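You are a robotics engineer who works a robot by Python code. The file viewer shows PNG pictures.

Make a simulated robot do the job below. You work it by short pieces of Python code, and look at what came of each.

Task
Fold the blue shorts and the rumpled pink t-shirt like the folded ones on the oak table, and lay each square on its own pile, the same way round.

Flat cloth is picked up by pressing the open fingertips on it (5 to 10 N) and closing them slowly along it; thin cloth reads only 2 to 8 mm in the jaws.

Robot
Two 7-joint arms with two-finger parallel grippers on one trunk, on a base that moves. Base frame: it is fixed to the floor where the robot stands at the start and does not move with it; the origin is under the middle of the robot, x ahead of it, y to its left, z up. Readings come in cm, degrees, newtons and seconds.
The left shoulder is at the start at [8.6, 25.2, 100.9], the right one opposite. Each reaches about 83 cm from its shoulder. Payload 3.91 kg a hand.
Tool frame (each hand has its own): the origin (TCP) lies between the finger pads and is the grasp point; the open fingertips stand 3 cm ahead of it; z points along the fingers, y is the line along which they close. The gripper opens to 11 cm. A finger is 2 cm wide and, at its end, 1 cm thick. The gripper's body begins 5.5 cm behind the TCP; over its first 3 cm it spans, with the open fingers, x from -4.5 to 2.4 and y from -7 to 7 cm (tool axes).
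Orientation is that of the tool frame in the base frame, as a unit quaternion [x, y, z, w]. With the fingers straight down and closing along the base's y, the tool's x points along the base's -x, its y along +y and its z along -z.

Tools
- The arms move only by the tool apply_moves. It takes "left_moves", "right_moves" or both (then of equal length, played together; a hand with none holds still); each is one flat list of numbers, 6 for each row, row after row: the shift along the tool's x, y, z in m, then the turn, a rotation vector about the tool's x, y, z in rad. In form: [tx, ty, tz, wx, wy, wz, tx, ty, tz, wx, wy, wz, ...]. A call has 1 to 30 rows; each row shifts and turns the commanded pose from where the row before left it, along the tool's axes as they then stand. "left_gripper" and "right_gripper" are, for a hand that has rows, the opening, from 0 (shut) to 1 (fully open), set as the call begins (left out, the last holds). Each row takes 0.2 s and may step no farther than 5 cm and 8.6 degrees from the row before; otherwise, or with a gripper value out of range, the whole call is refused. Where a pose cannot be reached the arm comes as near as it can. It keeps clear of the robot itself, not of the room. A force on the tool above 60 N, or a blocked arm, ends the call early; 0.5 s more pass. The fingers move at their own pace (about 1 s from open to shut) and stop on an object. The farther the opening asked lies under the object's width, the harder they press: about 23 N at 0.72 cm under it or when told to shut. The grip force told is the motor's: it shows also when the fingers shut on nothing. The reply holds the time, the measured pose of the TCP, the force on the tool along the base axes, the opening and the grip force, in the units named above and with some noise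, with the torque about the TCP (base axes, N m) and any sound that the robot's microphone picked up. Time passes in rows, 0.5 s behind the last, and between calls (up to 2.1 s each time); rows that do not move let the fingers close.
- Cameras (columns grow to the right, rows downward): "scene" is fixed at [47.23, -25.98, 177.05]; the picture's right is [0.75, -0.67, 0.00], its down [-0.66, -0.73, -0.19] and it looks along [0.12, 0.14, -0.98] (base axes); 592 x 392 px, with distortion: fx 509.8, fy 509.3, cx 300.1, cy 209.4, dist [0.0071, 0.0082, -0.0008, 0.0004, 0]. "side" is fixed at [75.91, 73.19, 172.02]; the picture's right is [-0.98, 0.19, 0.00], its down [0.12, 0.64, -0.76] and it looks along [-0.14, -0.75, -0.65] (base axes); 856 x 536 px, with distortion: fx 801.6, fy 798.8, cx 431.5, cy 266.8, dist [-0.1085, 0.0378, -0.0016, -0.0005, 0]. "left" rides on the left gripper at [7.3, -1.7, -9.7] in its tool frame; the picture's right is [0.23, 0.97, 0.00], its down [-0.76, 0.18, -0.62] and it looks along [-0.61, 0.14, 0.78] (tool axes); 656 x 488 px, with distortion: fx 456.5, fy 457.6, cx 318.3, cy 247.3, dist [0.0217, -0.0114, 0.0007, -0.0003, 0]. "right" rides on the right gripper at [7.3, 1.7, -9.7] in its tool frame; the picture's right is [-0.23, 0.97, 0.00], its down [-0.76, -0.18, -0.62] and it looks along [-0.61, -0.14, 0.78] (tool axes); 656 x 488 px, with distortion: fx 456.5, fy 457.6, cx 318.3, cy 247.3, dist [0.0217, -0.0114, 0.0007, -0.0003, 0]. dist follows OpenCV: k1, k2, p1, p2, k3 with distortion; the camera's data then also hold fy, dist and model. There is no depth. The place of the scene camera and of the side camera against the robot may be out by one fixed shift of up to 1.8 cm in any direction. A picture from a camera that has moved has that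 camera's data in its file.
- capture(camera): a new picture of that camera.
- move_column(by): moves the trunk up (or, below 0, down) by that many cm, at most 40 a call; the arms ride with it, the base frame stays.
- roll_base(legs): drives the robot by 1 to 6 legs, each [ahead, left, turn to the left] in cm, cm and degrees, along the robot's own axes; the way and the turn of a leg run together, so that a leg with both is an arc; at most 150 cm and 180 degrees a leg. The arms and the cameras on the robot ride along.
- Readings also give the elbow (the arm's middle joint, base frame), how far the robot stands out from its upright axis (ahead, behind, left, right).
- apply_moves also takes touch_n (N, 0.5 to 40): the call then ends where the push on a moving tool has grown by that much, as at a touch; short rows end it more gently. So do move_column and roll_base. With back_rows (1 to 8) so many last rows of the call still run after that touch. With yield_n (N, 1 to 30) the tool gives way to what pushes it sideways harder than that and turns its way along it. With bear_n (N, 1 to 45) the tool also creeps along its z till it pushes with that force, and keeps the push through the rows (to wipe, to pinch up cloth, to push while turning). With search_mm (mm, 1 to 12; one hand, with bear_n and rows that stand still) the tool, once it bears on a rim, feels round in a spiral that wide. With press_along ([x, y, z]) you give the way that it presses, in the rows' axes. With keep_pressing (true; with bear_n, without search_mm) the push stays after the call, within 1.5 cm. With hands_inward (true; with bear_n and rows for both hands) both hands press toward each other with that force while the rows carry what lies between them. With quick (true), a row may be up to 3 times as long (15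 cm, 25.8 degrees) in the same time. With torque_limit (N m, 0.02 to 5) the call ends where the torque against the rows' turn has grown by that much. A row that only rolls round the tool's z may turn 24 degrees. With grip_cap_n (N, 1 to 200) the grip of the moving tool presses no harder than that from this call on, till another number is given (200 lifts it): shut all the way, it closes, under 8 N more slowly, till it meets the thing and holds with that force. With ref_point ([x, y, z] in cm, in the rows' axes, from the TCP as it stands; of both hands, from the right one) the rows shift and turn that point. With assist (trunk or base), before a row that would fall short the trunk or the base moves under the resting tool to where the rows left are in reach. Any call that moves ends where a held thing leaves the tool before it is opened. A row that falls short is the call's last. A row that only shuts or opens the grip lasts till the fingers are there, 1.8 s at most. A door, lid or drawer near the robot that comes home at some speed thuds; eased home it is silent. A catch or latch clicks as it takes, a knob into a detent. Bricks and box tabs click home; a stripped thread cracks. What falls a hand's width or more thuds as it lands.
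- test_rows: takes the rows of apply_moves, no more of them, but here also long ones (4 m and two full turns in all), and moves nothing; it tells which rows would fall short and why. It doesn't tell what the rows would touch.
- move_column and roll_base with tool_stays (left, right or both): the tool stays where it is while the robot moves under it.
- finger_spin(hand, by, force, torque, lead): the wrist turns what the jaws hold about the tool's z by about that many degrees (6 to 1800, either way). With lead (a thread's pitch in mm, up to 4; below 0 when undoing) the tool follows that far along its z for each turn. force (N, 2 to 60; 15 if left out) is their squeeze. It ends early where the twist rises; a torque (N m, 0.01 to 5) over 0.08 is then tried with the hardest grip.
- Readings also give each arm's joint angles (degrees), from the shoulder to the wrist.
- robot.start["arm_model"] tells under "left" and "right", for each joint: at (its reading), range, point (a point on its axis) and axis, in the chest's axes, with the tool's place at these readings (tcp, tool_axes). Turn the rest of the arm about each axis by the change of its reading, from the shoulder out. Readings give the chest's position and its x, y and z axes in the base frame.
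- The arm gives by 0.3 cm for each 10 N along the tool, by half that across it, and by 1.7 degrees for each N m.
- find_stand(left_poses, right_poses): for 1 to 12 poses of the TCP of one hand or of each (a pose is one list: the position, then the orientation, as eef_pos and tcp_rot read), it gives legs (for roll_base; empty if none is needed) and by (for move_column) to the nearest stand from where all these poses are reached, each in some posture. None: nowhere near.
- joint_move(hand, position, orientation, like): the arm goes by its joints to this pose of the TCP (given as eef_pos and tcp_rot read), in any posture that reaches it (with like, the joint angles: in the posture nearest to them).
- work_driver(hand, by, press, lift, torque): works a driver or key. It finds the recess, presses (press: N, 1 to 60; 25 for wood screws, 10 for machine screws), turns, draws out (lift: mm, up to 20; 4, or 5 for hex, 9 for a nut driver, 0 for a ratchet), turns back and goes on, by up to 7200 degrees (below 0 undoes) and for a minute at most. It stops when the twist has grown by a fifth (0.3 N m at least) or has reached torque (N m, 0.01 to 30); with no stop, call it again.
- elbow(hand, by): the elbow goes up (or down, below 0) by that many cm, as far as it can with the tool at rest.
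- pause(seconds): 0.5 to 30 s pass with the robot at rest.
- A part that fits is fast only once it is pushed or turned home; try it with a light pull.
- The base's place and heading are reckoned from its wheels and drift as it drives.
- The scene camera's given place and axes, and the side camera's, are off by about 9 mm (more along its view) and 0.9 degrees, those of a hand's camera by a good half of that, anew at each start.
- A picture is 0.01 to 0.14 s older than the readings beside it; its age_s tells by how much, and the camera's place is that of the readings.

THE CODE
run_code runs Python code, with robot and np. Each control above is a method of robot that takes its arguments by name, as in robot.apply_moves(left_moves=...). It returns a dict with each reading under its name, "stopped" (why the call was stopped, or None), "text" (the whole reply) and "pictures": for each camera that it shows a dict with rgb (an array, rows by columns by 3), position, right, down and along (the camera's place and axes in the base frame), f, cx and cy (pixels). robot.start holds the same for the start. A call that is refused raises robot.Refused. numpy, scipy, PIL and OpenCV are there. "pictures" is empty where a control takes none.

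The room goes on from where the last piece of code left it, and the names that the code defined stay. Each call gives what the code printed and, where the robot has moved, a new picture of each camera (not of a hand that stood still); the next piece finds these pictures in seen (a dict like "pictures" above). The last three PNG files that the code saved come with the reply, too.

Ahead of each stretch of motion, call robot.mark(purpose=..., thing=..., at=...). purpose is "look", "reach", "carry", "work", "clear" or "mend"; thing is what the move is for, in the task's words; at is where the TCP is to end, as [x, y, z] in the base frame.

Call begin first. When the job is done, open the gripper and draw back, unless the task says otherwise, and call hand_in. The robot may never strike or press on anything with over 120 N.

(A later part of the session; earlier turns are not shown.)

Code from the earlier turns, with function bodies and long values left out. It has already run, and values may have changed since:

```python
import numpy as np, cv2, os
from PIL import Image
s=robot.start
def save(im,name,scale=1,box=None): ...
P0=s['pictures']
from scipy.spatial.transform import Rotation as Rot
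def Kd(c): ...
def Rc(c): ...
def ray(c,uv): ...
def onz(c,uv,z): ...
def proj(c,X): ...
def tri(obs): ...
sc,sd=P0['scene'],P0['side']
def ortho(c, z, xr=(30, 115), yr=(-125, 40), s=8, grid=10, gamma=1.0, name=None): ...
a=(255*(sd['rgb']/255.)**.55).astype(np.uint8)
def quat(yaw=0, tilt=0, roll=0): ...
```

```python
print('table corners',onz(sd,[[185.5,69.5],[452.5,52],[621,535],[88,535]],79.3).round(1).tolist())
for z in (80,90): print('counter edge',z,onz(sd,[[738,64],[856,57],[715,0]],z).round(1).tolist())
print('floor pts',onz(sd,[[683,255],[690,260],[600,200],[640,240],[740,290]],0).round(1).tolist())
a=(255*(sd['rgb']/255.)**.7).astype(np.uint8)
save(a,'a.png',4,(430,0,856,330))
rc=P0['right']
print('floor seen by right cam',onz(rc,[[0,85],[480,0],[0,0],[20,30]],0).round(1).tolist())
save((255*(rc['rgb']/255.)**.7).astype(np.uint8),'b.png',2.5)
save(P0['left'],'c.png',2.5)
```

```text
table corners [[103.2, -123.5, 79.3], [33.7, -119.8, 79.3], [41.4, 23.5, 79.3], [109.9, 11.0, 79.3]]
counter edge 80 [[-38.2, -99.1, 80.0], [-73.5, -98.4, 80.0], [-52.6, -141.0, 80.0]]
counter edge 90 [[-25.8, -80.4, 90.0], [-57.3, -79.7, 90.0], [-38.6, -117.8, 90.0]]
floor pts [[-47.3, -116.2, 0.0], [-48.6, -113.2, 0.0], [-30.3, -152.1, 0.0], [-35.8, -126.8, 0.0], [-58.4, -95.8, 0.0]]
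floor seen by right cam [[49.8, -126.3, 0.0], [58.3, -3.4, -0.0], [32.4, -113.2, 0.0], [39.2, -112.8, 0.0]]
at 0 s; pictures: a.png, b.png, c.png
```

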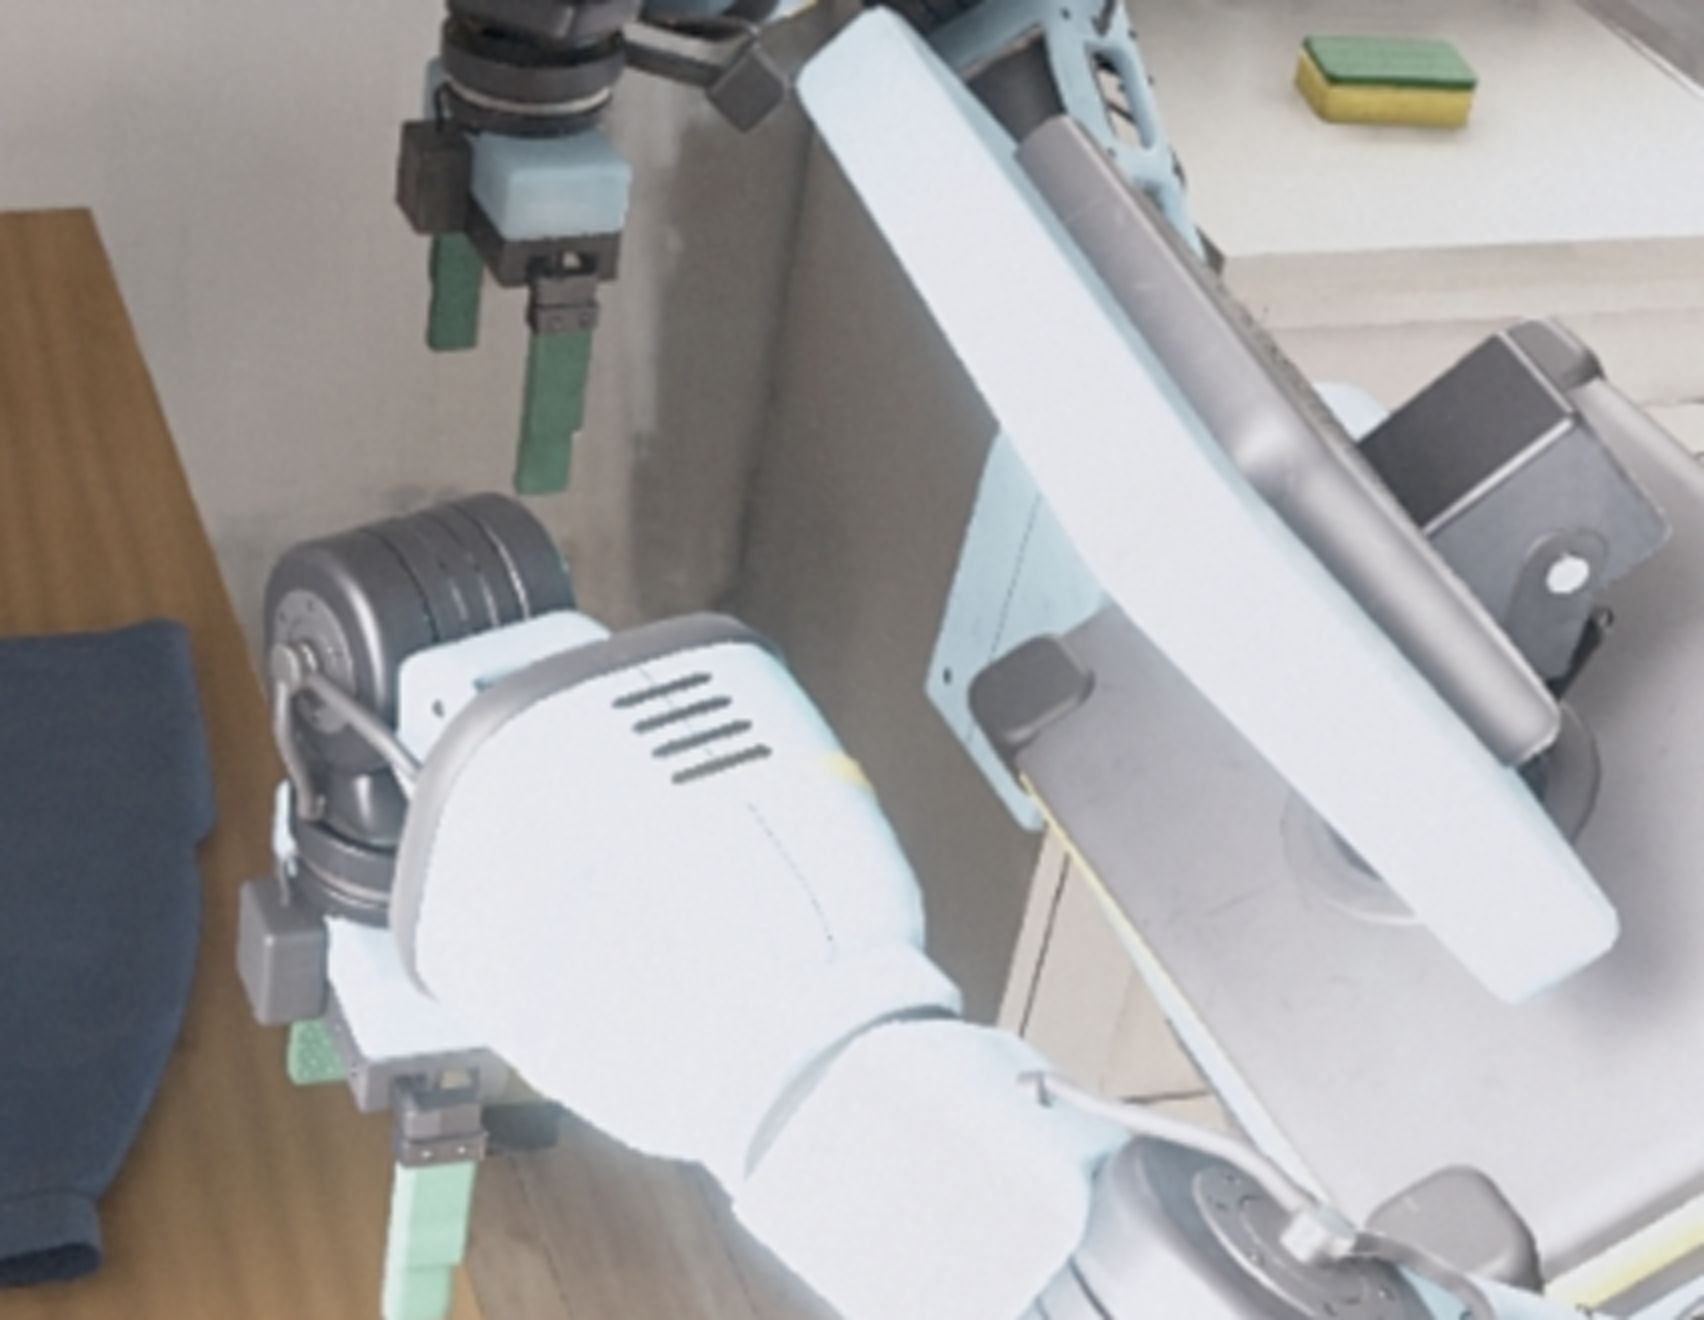

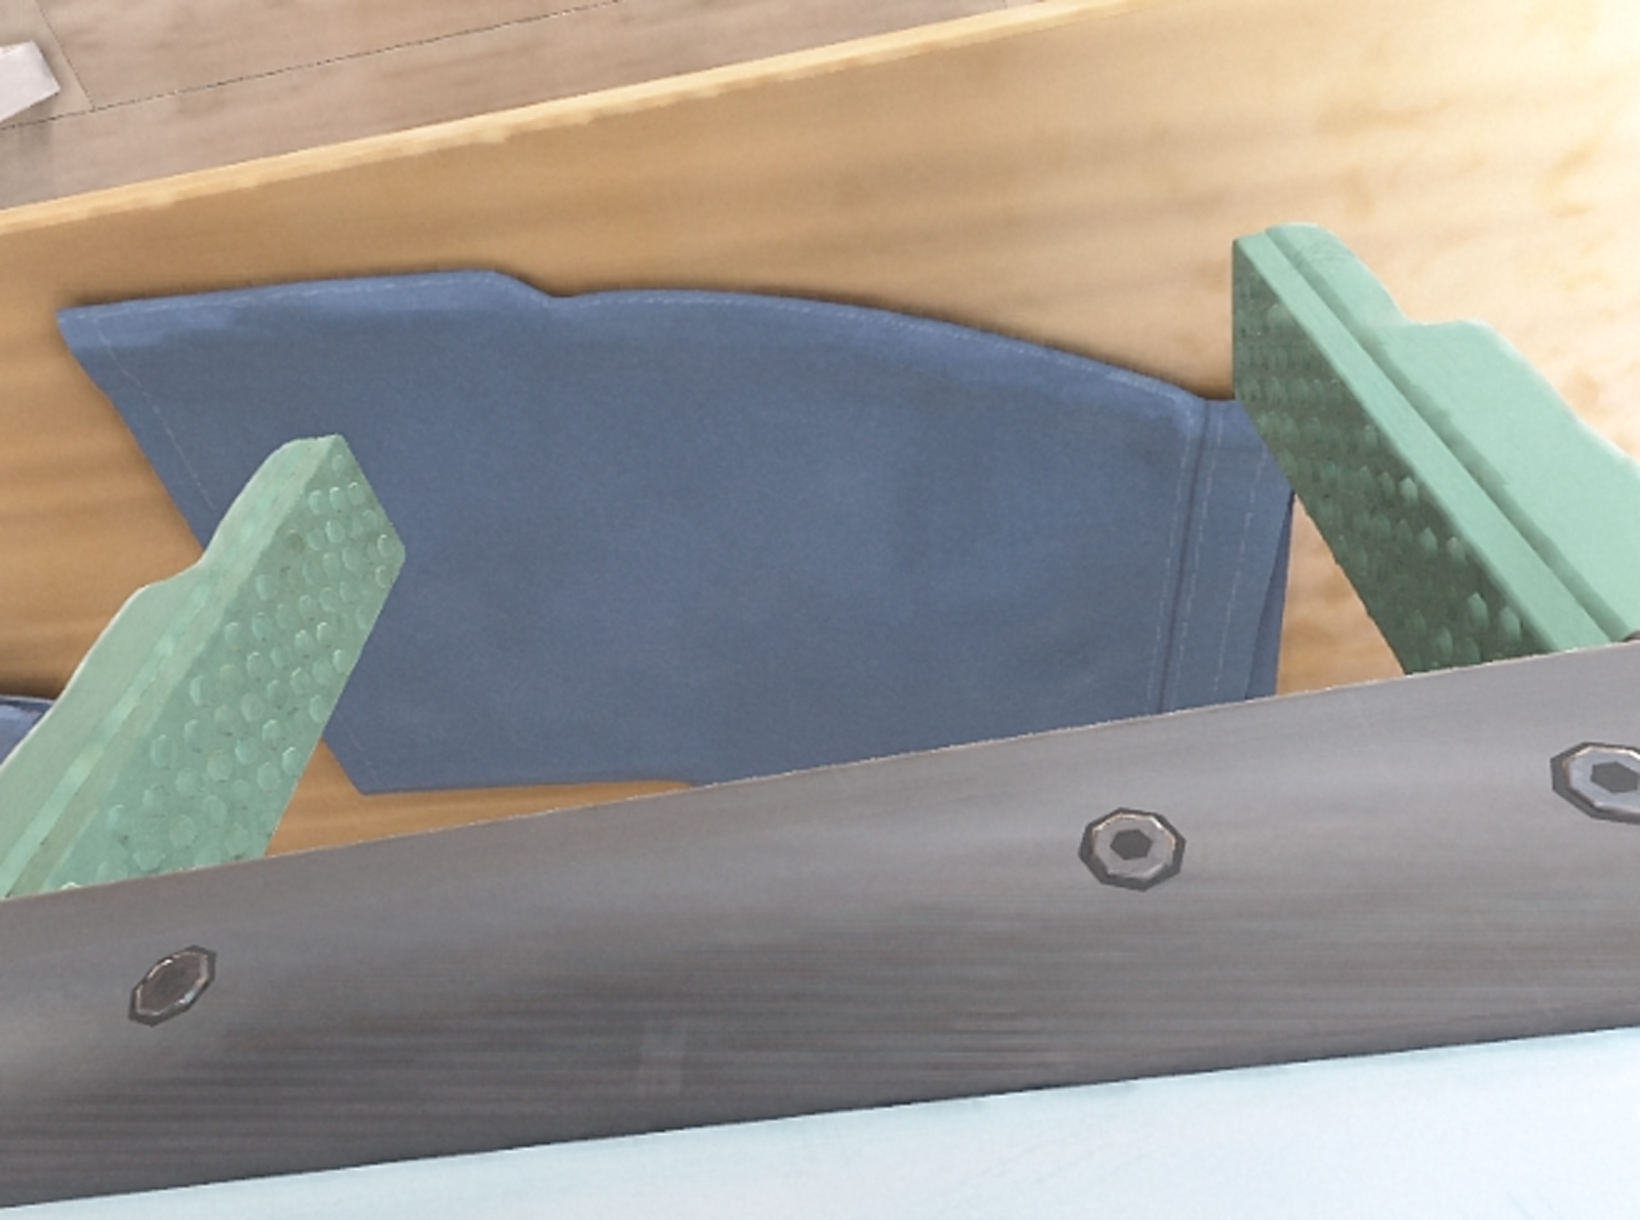

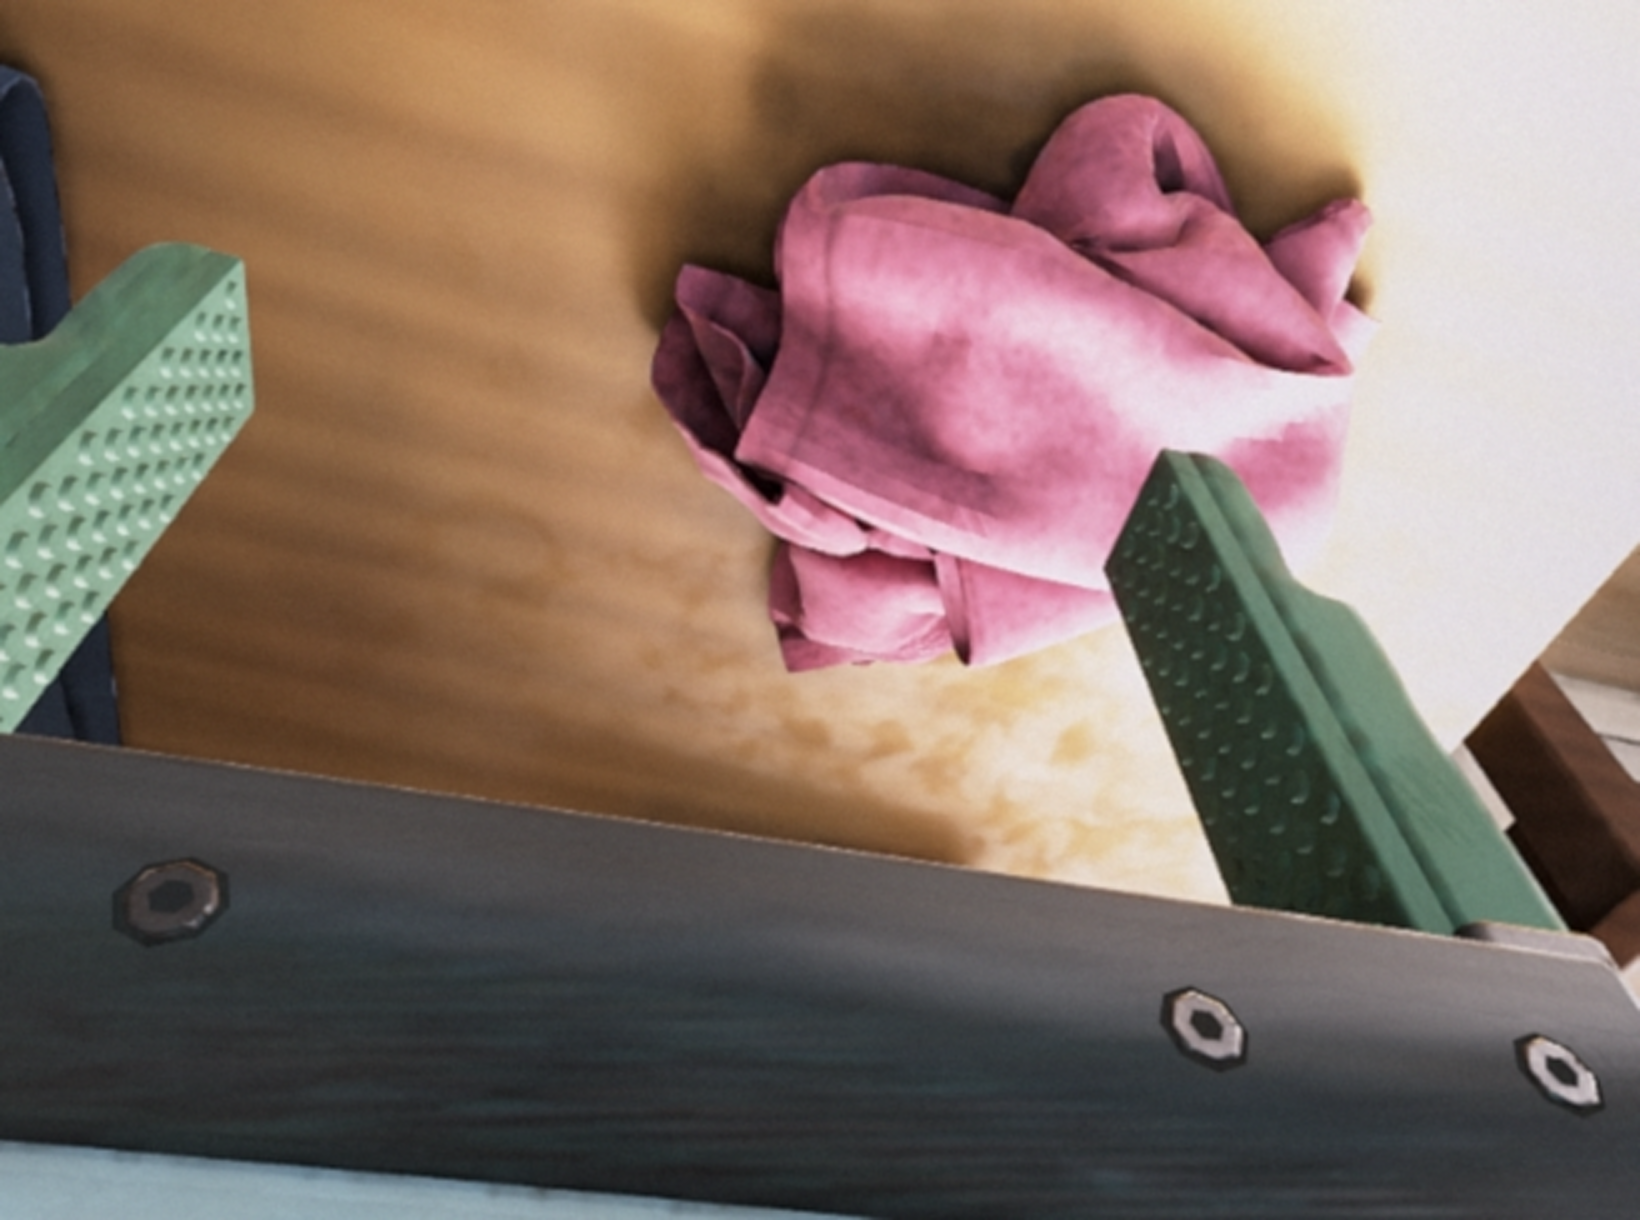

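```python
from scipy.optimize import least_squares
from scipy.spatial.transform import Slerp
AM=s['arm_model']
def fk(h,q):
    m=AM[h];R=np.eye(3);t=np.zeros(3);pts=[]
    for i in range(7):
        a=np.array(m['axis'][i]);p=np.array(m['point'][i])
        pts.append(R@p+t)
        Ri=Rot.from_rotvec(a/np.linalg.norm(a)*np.radians(q[i]-m['at'][i])).as_matrix()
        t=R@(p-Ri@p)+t;R=R@Ri
    return R@np.array(m['tcp'])+t,R@np.array(m['tool_axes']).T,np.array(pts)
ST=dict(s)
def chest(st=None): 
    st=st or ST
    return np.array(st['chest position']),np.array(st['chest axes']).T
cp,cR=chest()
for h in ('left','right'):
    p,R,pts=fk(h,s[h+'_joint angles']);print(cR@p+cp,Rot.from_matrix(cR@R).as_quat().round(3),(pts@cR.T+cp).round(1).tolist())
def ik(h,pos,R,cp,cR,q0=None,n=1,seed=0):
    m=AM[h];lo,hi=np.array(m['range']).T;rng=np.random.default_rng(seed);out=[]
    pc=cR.T@(np.array(pos)-cp);Rcc=cR.T@R.as_matrix()
    for k in range(n):
        qq=np.clip(np.array(q0,float),lo+.1,hi-.1) if (k==0 and q0 is not None) else rng.uniform(lo,hi)
        def f(q):
            p,Rm,_=fk(h,q);return np.r_[p-pc,Rot.from_matrix(Rm@Rcc.T).as_rotvec()*30,(q-qq)*1e-3]
        r=least_squares(f,qq,bounds=(lo,hi),max_nfev=60)
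        out.append((float(np.linalg.norm(r.fun[:6])),r.x))
    return out
def rows_from(p0,R0,way):
    rows=[];p=np.array(p0,float);R=R0
    for pp,RR in way:
        pp=np.array(pp,float)
        rows+=list(R.inv().apply(pp-p)/100)+list((R.inv()*RR).as_rotvec());p=pp;R=RR
    return [float(x) for x in rows]
def pose(h,st=None):
    st=st or ST
    return np.array(st[h+'_eef_pos'],float),Rot.from_quat(st[h+'_tcp_rot'])
def test(L=None,R=None,shift=(0,0,0)):
    kw={}
    for h,w in (('left',L),('right',R)):
        if w: kw[h+'_moves']=rows_from(*pose(h),[(np.array(p)-np.array(shift),r) for p,r in w])
    return robot.test_rows(**kw)['text']
for bx in (20,24,28):
  for t in (25,40):
    d=np.array([np.sin(np.radians(t)),0,-np.cos(np.radians(t))])*3
    L=[(np.array([92,-25,95]),quat(0,t)),(np.array([92,-25,79.5])-d,quat(0,t)),([75,-24,101],quat(0,t)),([55,-23,84],quat(0,t))]
    R=[(np.array([98,-67,95]),quat(0,t)),(np.array([101.5,-67,79.5])-d,quat(0,t)),([72,-66,110],quat(0,t)),([42,-65,84],quat(0,t))]
    print(bx,t,test(L,R,(bx,-42,0)))
```

```text
[ 49.97398556  -1.79789902 101.70049131] [-0.003  1.    -0.001  0.003] [[8.6, 18.2, 100.9], [8.6, 25.2, 100.9], [17.5, 26.5, 105.3], [38.5, 26.5, 115.7], [43.9, 18.1, 118.2], [49.9, -1.8, 120.7], [49.9, -1.8, 115.2]]
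[ 35.36497831 -36.32083075 110.73687124] [ 0.002  1.    -0.003  0.   ] [[8.6, -18.2, 100.9], [8.6, -25.2, 100.9], [8.3, -33.4, 106.6], [10.0, -51.7, 121.3], [18.7, -48.1, 125.4], [35.4, -36.2, 129.7], [35.4, -36.2, 124.2]]
20 25 left hand would fall short: row 4 (row 4: joint 4 at its end (1 is at the shoulder); short by 7.6 cm and 0.0 degrees; the last pose is in reach with the trunk moved by 15.0 cm; with assist the robot looks for a place from which the rows are in reach)
right hand would fall short: row 1, 2, 3, 4 (row 1: joint 2 at its end (1 is at the shoulder); short by 8.4 cm and 4.0 degrees; no clear posture reaches the last pose from here; it does with the base -20.0 cm ahead and 0.0 to the left and the trunk moved by -15.0; with assist the robot looks for a place from which the rows are in reach)
20 40 left hand would fall short: row 4 (row 4: joint 4 at its end (1 is at the shoulder); short by 12.9 cm and 0.0 degrees; the last pose is in reach with the trunk moved by 20.0 cm; with assist the robot looks for a place from which the rows are in reach)
right hand would fall short: row 1, 2, 4 (row 1: joint 2 at its end (1 is at the shoulder); short by 2.5 cm and 2.0 degrees; no clear posture reaches the last pose from here; it does with the base -14.1 cm ahead and 14.1 to the left and the trunk moved by 15.0; with assist the robot looks for a place from which the rows are in reach)
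24 25 left hand would fall short: row 4 (row 4: joint 4 at its end (1 is at the shoulder); short by 11.9 cm and 0.0 degrees; the last pose is in reach with the trunk moved by 20.0 cm; with assist the robot looks for a place from which the rows are in reach)
right hand would fall short: row 1, 2, 3, 4 (row 1: joint 2 at its end (1 is at the shoulder); short by 3.4 cm and 2.0 degrees; no clear posture reaches the last pose from here; it does with the base -14.1 cm ahead and 14.1 to the left and the trunk moved by 15.0; with assist the robot looks for a place from which the rows are in reach)
24 40 left hand would fall short: row 4 (row 4: joint 4 at its end (1 is at the shoulder); short by 17.0 cm and 0.0 degrees; the last pose is in reach with the trunk moved by 20.0 cm; with assist the robot looks for a place from which the rows are in reach)
right hand would fall short: row 4 (row 4: joint 4 at its end (1 is at the shoulder); short by 29.3 cm and 0.0 degrees; no clear posture reaches the last pose from here; it does with the base -20.0 cm ahead and 0.0 to the left and the trunk moved by 15.0; with assist the robot looks for a place from which the rows are in reach)
28 25 left hand would fall short: row 4 (row 4: joint 4 at its end (1 is at the shoulder); short by 15.7 cm and 0.0 degrees; the last pose is in reach with the trunk moved by 20.0 cm; with assist the robot looks for a place from which the rows are in reach)
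right hand would fall short: row 4 (row 4: joint 4 at its end (1 is at the shoulder); short by 27.3 cm and 0.0 degrees; no clear posture reaches the last pose from here; it does with the base -14.1 cm ahead and -14.1 to the left and the trunk moved by 15.0; with assist the robot looks for a place from which the rows are in reach)
28 40 left hand would fall short: row 4 (row 4: joint 4 at its end (1 is at the shoulder); short by 20.8 cm and 0.0 degrees; the last pose is in reach with the trunk moved by 20.0 cm; with assist the robot looks for a place from which the rows are in reach)
right hand would fall short: row 4 (row 4: joint 4 at its end (1 is at the shoulder); short by 32.2 cm and 0.0 degrees; no clear posture reaches the last pose from here; it does with the base 14.1 cm ahead and 14.1 to the left and the trunk moved by 15.0; with assist the robot looks for a place from which the rows are in reach)
at 0 s; pictures: scene, side
```

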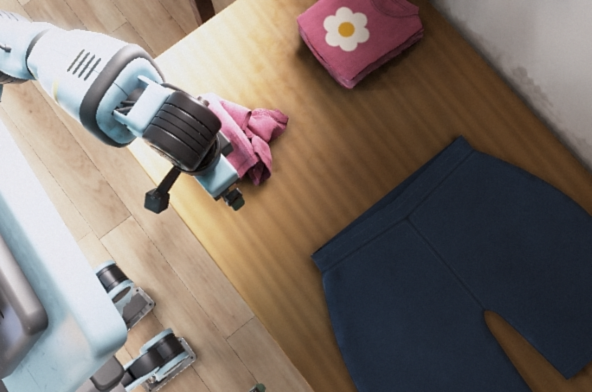

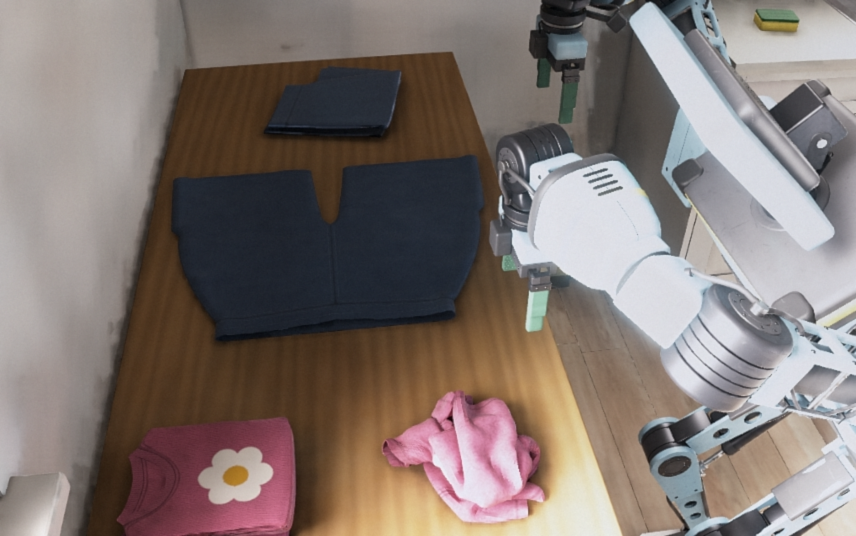

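```python
for e in (2,10,30,60,90,120,135,144):
    q=list(AM['left']['at']);q[3]=e
    p,R,pts=fk('left',q);print(e,np.linalg.norm(pts[5]-pts[1]).round(1),np.linalg.norm(pts[3]-pts[1]).round(1),np.linalg.norm(pts[5]-pts[3]).round(1))
# table height from hand cameras vs fixed ones
lc=P0['left']
f=lambda p,k:(np.array(p)+.5)/k-.5
print('hem near out',tri([(rc,f((58,312),2.5)),(sd,f((950,311),2))]))
print('hem near in',tri([(rc,f((360,793),2.5)),(sd,f((688,334),2))]))
print('band near',tri([(rc,f((1207,400),2.5)),(sc,f((805,683),2.5)),(sd,f((908,600),2))]))
ortho(rc,79.3,xr=(30,85),yr=(-95,-10),s=16,gamma=.8,name='a.png',grid=5)
ortho(sd,79.3,xr=(30,110),yr=(-95,-10),s=16,gamma=.6,name='b.png',grid=5)
```

```text
2 64.1 33.4 30.9
10 64.3 33.4 30.9
30 63.4 33.4 30.9
60 58.4 33.4 30.9
90 49.5 33.4 30.9
120 37.3 33.4 30.9
135 30.1 33.4 30.9
144 25.6 33.4 30.9
hem near out (array([ 39.59926404, -66.35780558,  80.25619385]), [0.8087499589162971, 0.8087499589162968])
hem near in (array([ 67.36234298, -68.59870926,  79.1354485 ]), [0.8186198701558991, 0.8186198701558807])
band near (array([ 53.65845603, -24.11861912,  79.59482992]), [0.770298534351899, 0.7077324965924404, 0.36034332333564273])
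at 0 s; pictures: a.png, b.png
```

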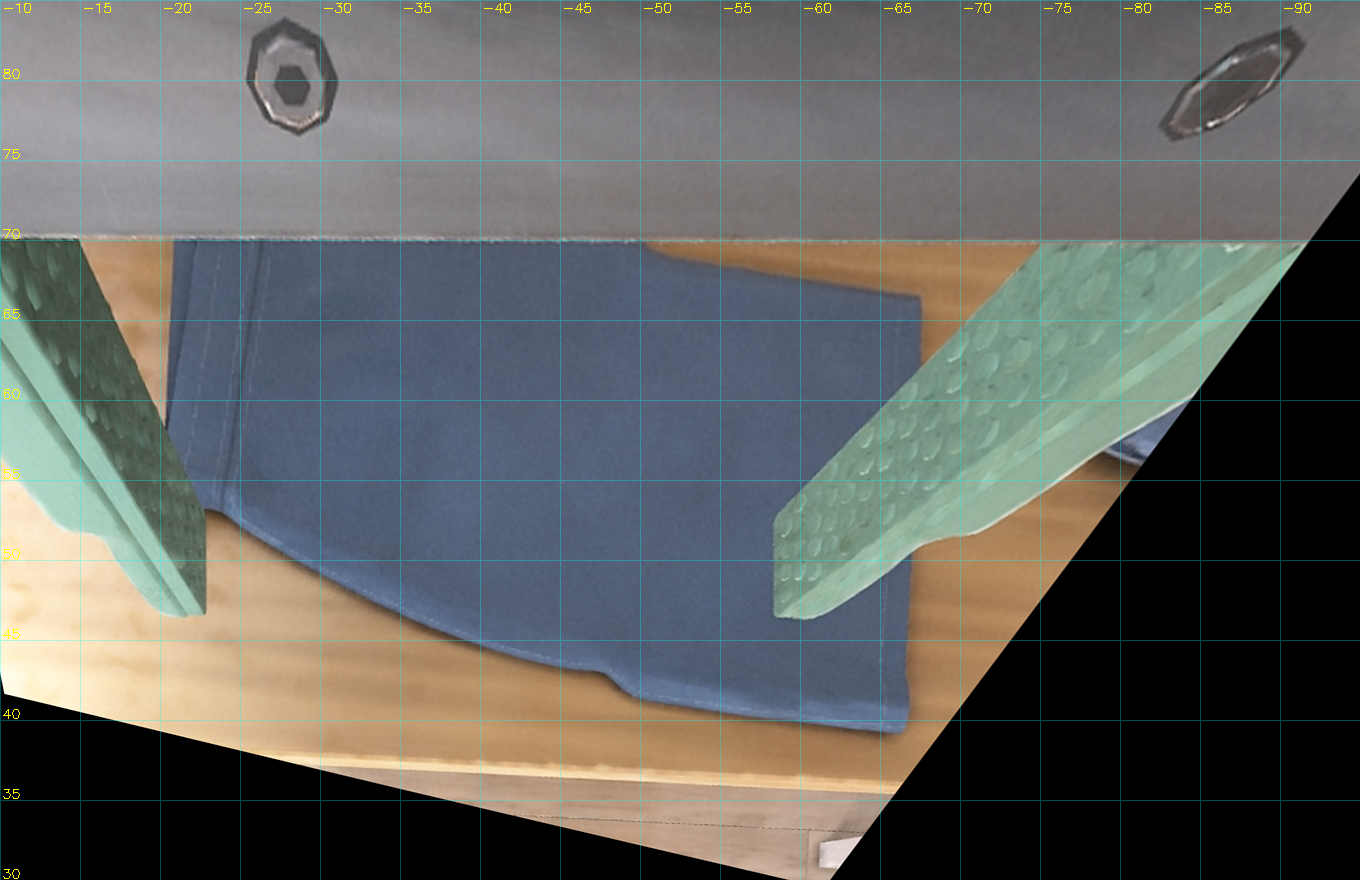

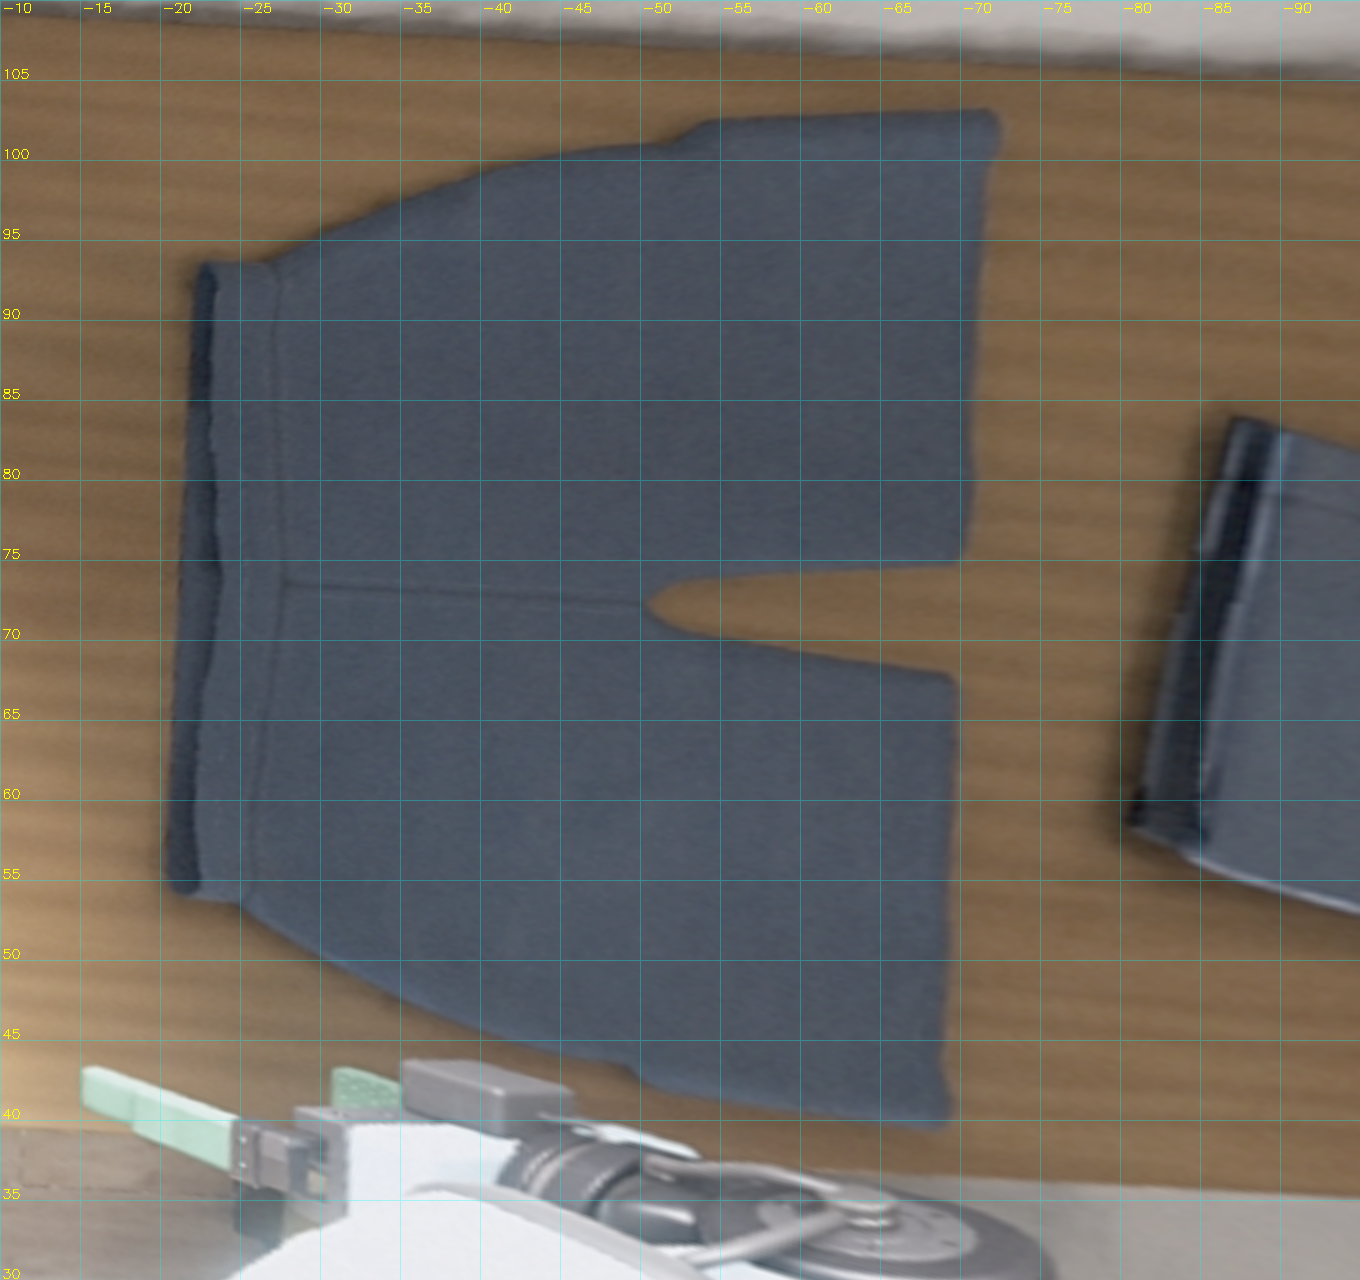

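```python
from scipy.interpolate import PchipInterpolator, CubicSpline
LOG=[]
def upd(r,show=True):
    global ST
    for k,v in r.items():
        if k not in('pictures',): ST[k]=v
    LOG.append(r)
    if show:
        o=[]
        for h in('left','right'):
            o.append(f"{h[0].upper()} {r.get(h+'_eef_pos')} F{r.get(h+'_wrist_force')} gap {r.get(h+'_finger_gap')} g {r.get(h+'_grip_force')}")
        print('t',r.get('clock'),' | '.join(o),'| stopped:',r.get('stopped'))
        extra=[l for l in r['text'].split('\n') if l and not any(l.startswith(k) for k in ('clock','left_','right_','trunk travel','robot x','stands out','chest '))]
        if extra: print('   ',extra)
    return r
robot.mark(purpose='reach',thing='blue shorts',at=[73,-46,101.7])
r=upd(robot.roll_base(legs=[[23,-44,0]]))
print(r['text'])
```

```text
t 4.5 L [73.86, -46.08, 101.71] F[-0.2, 0.5, 0.2] gap 11.0 g 0.0 | R [59.67, -80.78, 110.8] F[0.1, 0.6, -0.2] gap 11.0 g 0.1 | stopped: None
clock: 4.5
left_eef_pos: [73.86, -46.08, 101.71]
left_tcp_rot: [-0.009, 1.0, 0.0, 0.003]
left_wrist_force: [-0.2, 0.5, 0.2]
left_moment: [-0.06, -0.03, 0.0]
left_finger_gap: 11.0
left_grip_force: 0.0
left_joint angles: [151.7, 7.4, -91.1, 79.3, 115.2, -96.9, 73.5]
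left_elbow: [62.09, -17.99, 115.7]
right_eef_pos: [59.67, -80.78, 110.8]
right_tcp_rot: [-0.005, 1.0, -0.004, 0.001]
right_wrist_force: [0.1, 0.6, -0.2]
right_moment: [-0.08, 0.01, 0.0]
right_finger_gap: 11.0
right_grip_force: 0.1
right_joint angles: [38.6, 124.9, 29.5, 111.9, 135.3, -102.2, 35.6]
right_elbow: [34.51, -96.49, 121.29]
trunk travel left (down, up): [-26.8, 24.6]
robot x, y, heading: [23.94, -44.77, 0.5]
stands out: [54.0, 32.0, 33.0, 60.0]
chest position: [30.84, -44.83, 102.05]
chest axes: [[0.8166, 0.0099, -0.5771], [-0.0123, 0.9999, -0.0003], [0.577, 0.0073, 0.8167]]
at 5 s; pictures: scene, right, left, side
```

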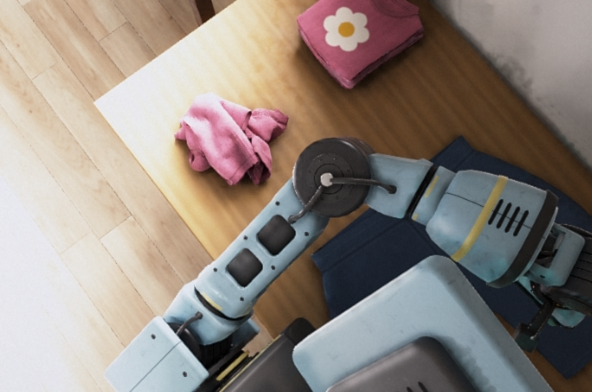

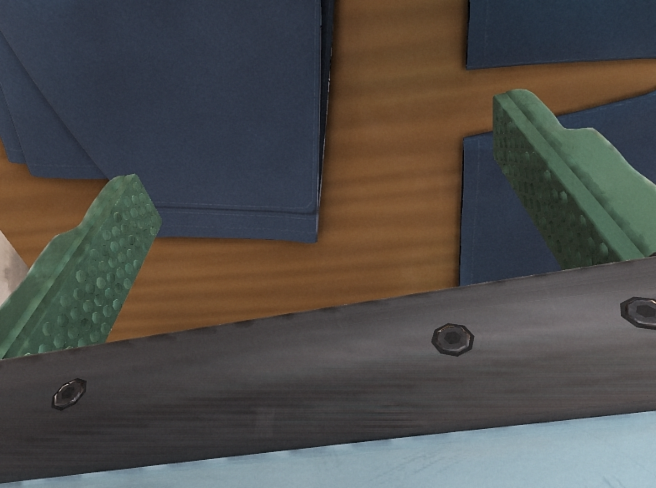

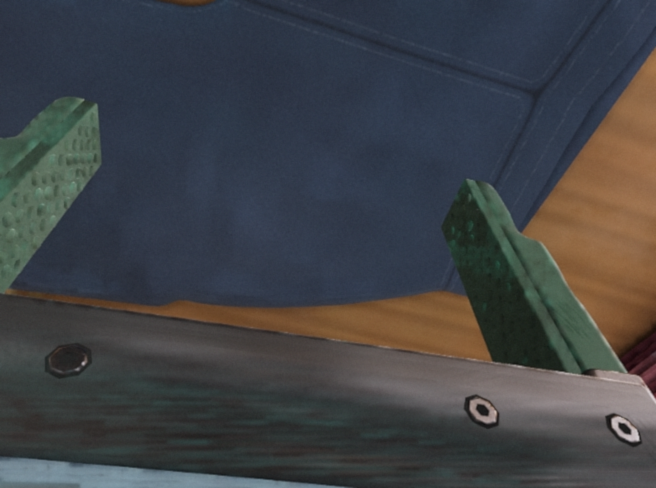

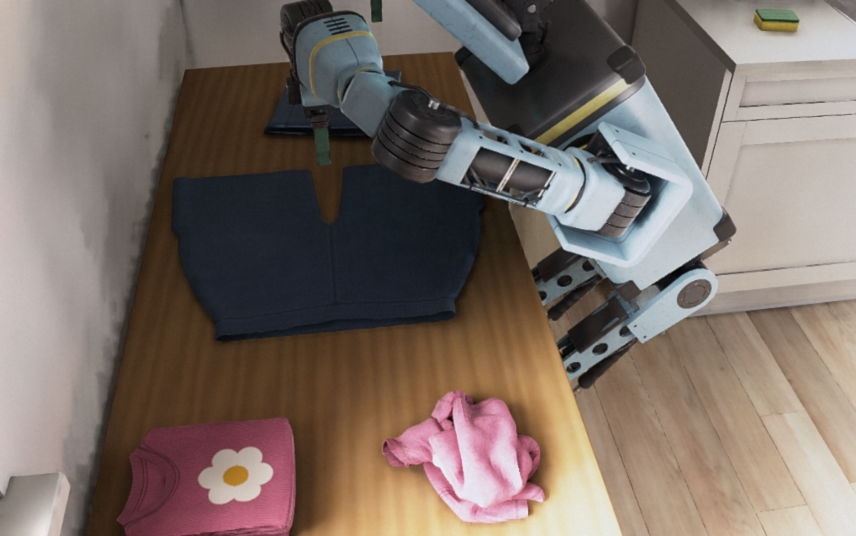

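```python
P1=dict(seen)
g=lambda c,ga=.6:(255*(c['rgb']/255.)**ga).astype(np.uint8)
save(g(P1['right']),'a.png',3.5,(0,0,400,280))
ortho(P1['right'],81.5,xr=(50,110),yr=(-125,-50),s=16,gamma=.6,name='b.png',grid=5)
ortho(P1['left'],79.5,xr=(60,110),yr=(-80,-10),s=16,gamma=.6,name='c.png',grid=5)
```

```text
at 5 s; pictures: a.png, b.png, c.png
```

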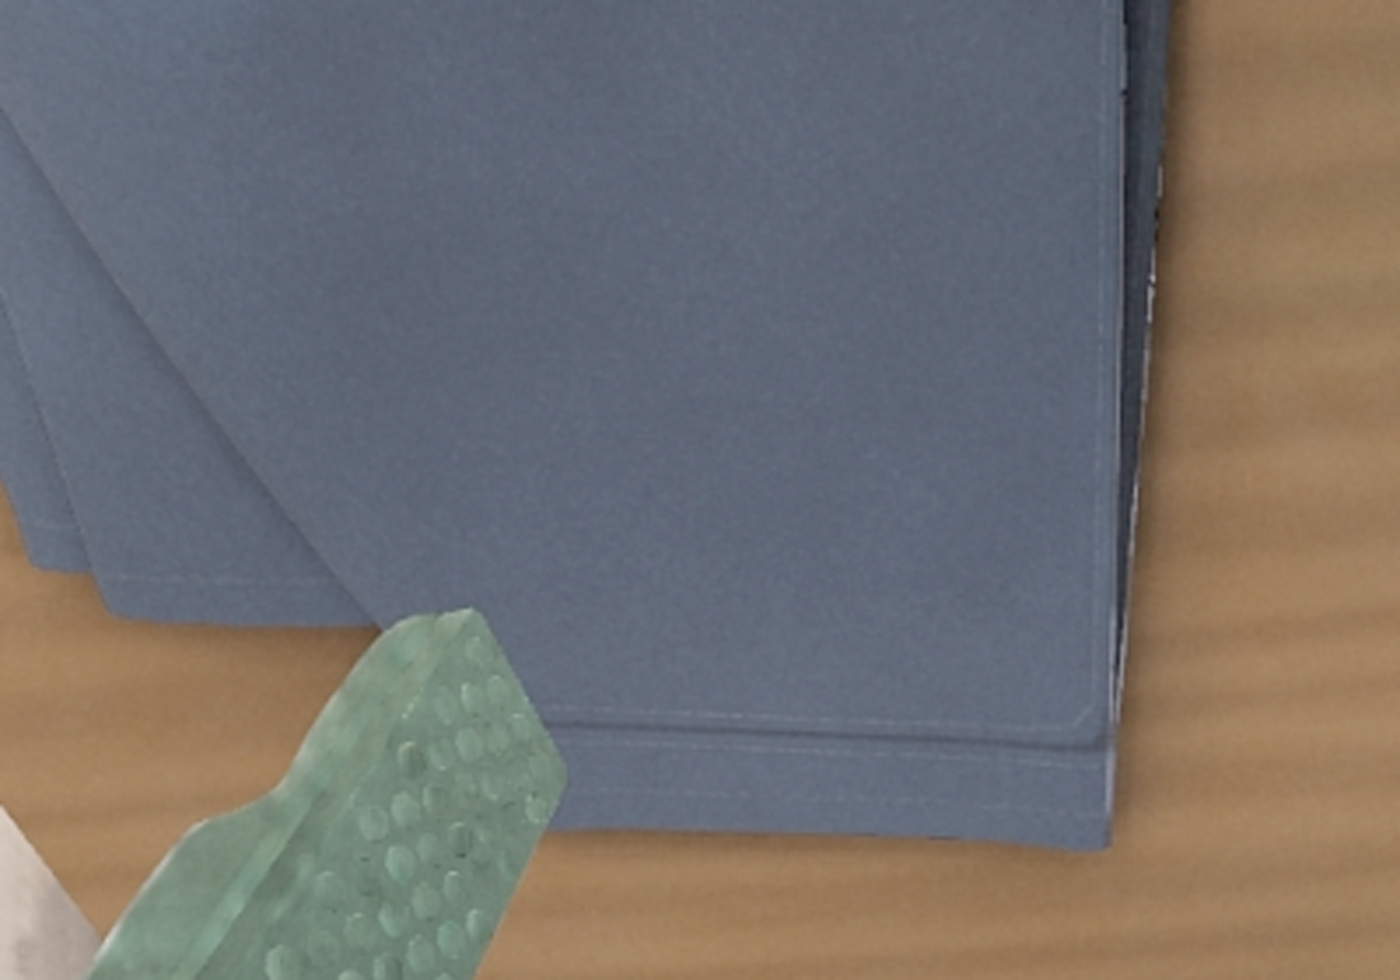

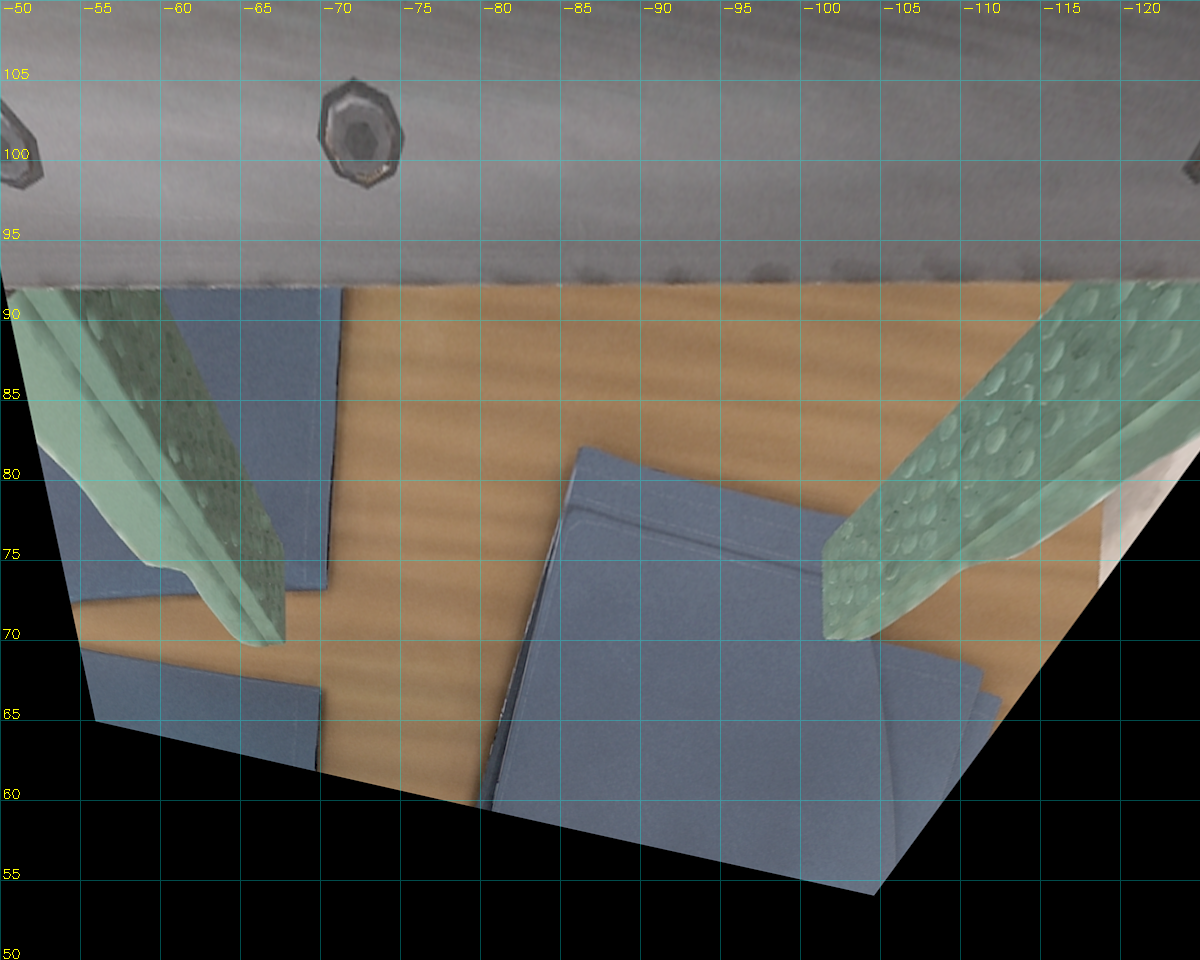

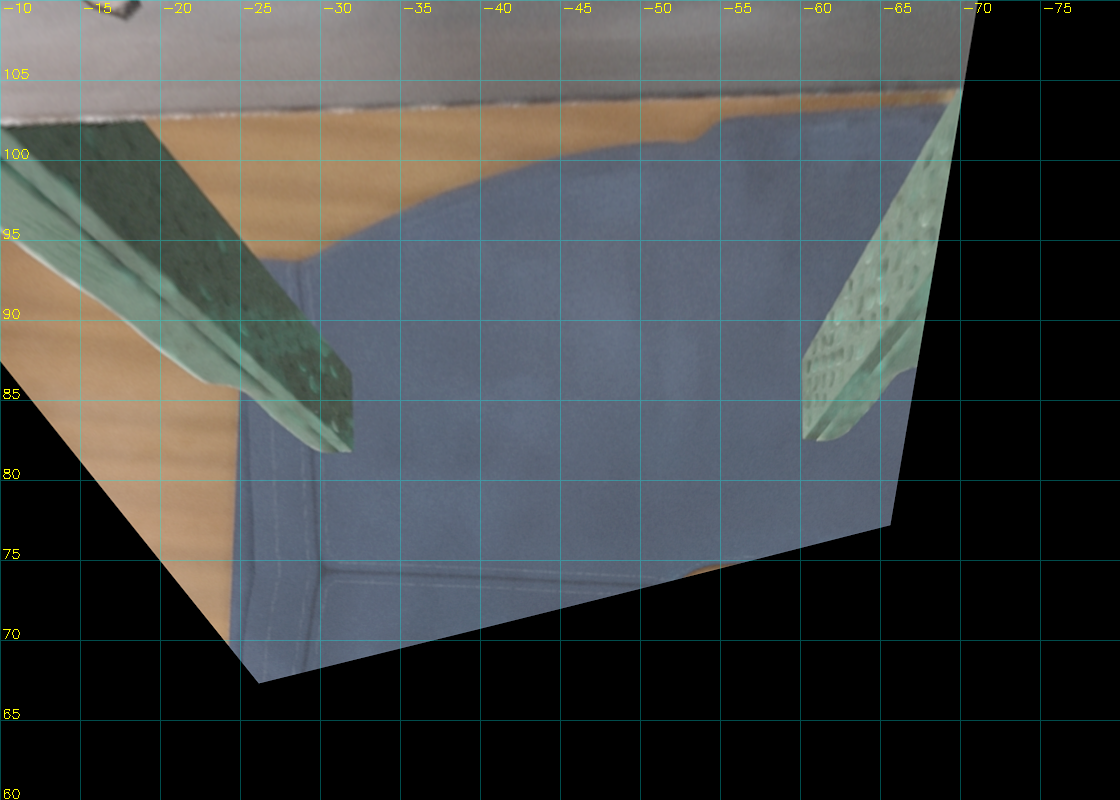

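```python
def tcp_for(contact,R):
    # TCP so that the lowest edge of the fingertips is at contact
    x=R.apply([1,0,0]);z=R.apply([0,0,1])
    k=np.clip(-x[2]*4,-0.8,0.8)
    return np.array(contact,float)-3*z-k*x
def curve(h,way,st=None):
    p0,R0=pose(h,st)
    P=np.array([p0]+[np.array(w[0],float) for w in way]);Rs=Rot.concatenate([R0]+[w[1] for w in way])
    return P,Rs
def plan(L=None,R=None,v=3.5,w=7.0,n=None,ease=True,st=None):
    C={h:curve(h,x,st) for h,x in(('left',L),('right',R)) if x}
    m=len(next(iter(C.values()))[0])
    seg=np.zeros(m-1)+1e-3
    for P,Rs in C.values():
        d=np.linalg.norm(np.diff(P,axis=0),axis=1)/v
        a=np.array([np.degrees((Rs[i].inv()*Rs[i+1]).magnitude()) for i in range(m-1)])/w
        seg=np.maximum(seg,np.maximum(d,a))
    T=np.r_[0,np.cumsum(seg)]
    N=n or max(1,int(np.ceil(T[-1]))+(2 if ease and T[-1]>1.5 else 0))
    while True:
        wt=np.ones(N)
        if ease and N>=5: wt[0]=wt[-1]=.4;wt[1]=wt[-2]=.8
        t=np.minimum(np.cumsum(wt)/wt.sum()*T[-1],T[-1])
        out={};ok=True
        for h,(P,Rs) in C.items():
            pp=PchipInterpolator(T,P)(t) if m>2 else P[0]+(P[1]-P[0])*(t/T[-1])[:,None]
            rr=Slerp(T,Rs)(t)
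            rows=np.array(rows_from(P[0],Rs[0],[(pp[i],rr[i]) for i in range(N)])).reshape(-1,6)
            if np.linalg.norm(rows[:,:3],axis=1).max()>.0495 or np.linalg.norm(rows[:,3:],axis=1).max()>np.radians(8.5): ok=False
            out[h]=rows
        if ok: return out
        N+=1
def tst(L=None,R=None,**k):
    o=plan(L,R,**k);N=len(next(iter(o.values())))
    if N>30: o=plan(L,R,**{**k,'n':None,'v':4.9,'w':8.4})
    N=len(next(iter(o.values())))
    if N>30: return test(L,R)
    return f'{N} rows: '+robot.test_rows(**{h+'_moves':x.ravel().tolist() for h,x in o.items()})['text']
def go(L=None,R=None,gl=None,gr=None,v=3.5,w=7.0,n=None,ease=True,show=True,**kw):
    if gl is not None and not L: L=[pose('left')]*len(R or [0])
    if gr is not None and not R: R=[pose('right')]*len(L or [0])
    o=plan(L,R,v,w,n,ease);N=len(next(iter(o.values())))
    k=int(np.ceil(N/30));sz=int(np.ceil(N/k))
    for i in range(0,N,sz):
        a={h+'_moves':x[i:i+sz].ravel().tolist() for h,x in o.items()}
        if gl is not None:a['left_gripper']=gl/11
        if gr is not None:a['right_gripper']=gr/11
        r=upd(robot.apply_moves(**a,**kw),show)
        if r['stopped']:break
    return r
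def joints():
    for h in('left','right'):print(h,ST[h+'_joint angles'],'elbow',ST[h+'_elbow'])
    print('chest',ST['chest position'],'base',ST['robot x, y, heading'])
RL=quat(-2,30);RR=quat(-2,35)
gL=tcp_for([92.2,-28.5,79.5],RL);gR=tcp_for([101.3,-67.5,79.5],RR)
print(gL,gR)
up=np.array([0,0,1.])
print(tst([(gL+[-2,0,6],RL),(gL,RL)],[(gR+[-2,0,6],RR),(gR,RR)]))
```

```text
[ 91.39331204 -28.47182984  82.49807621] [100.23524134 -67.46281781  82.41631728]
18 rows: right hand would fall short: row 16, 17, 18 (row 16: joint 2 at its end (1 is at the shoulder); short by 2.8 cm and 1.0 degrees; another posture of the arm reaches the last pose; with assist the robot looks for a place from which the rows are in reach)
at 5 s; pictures: scene, side
```

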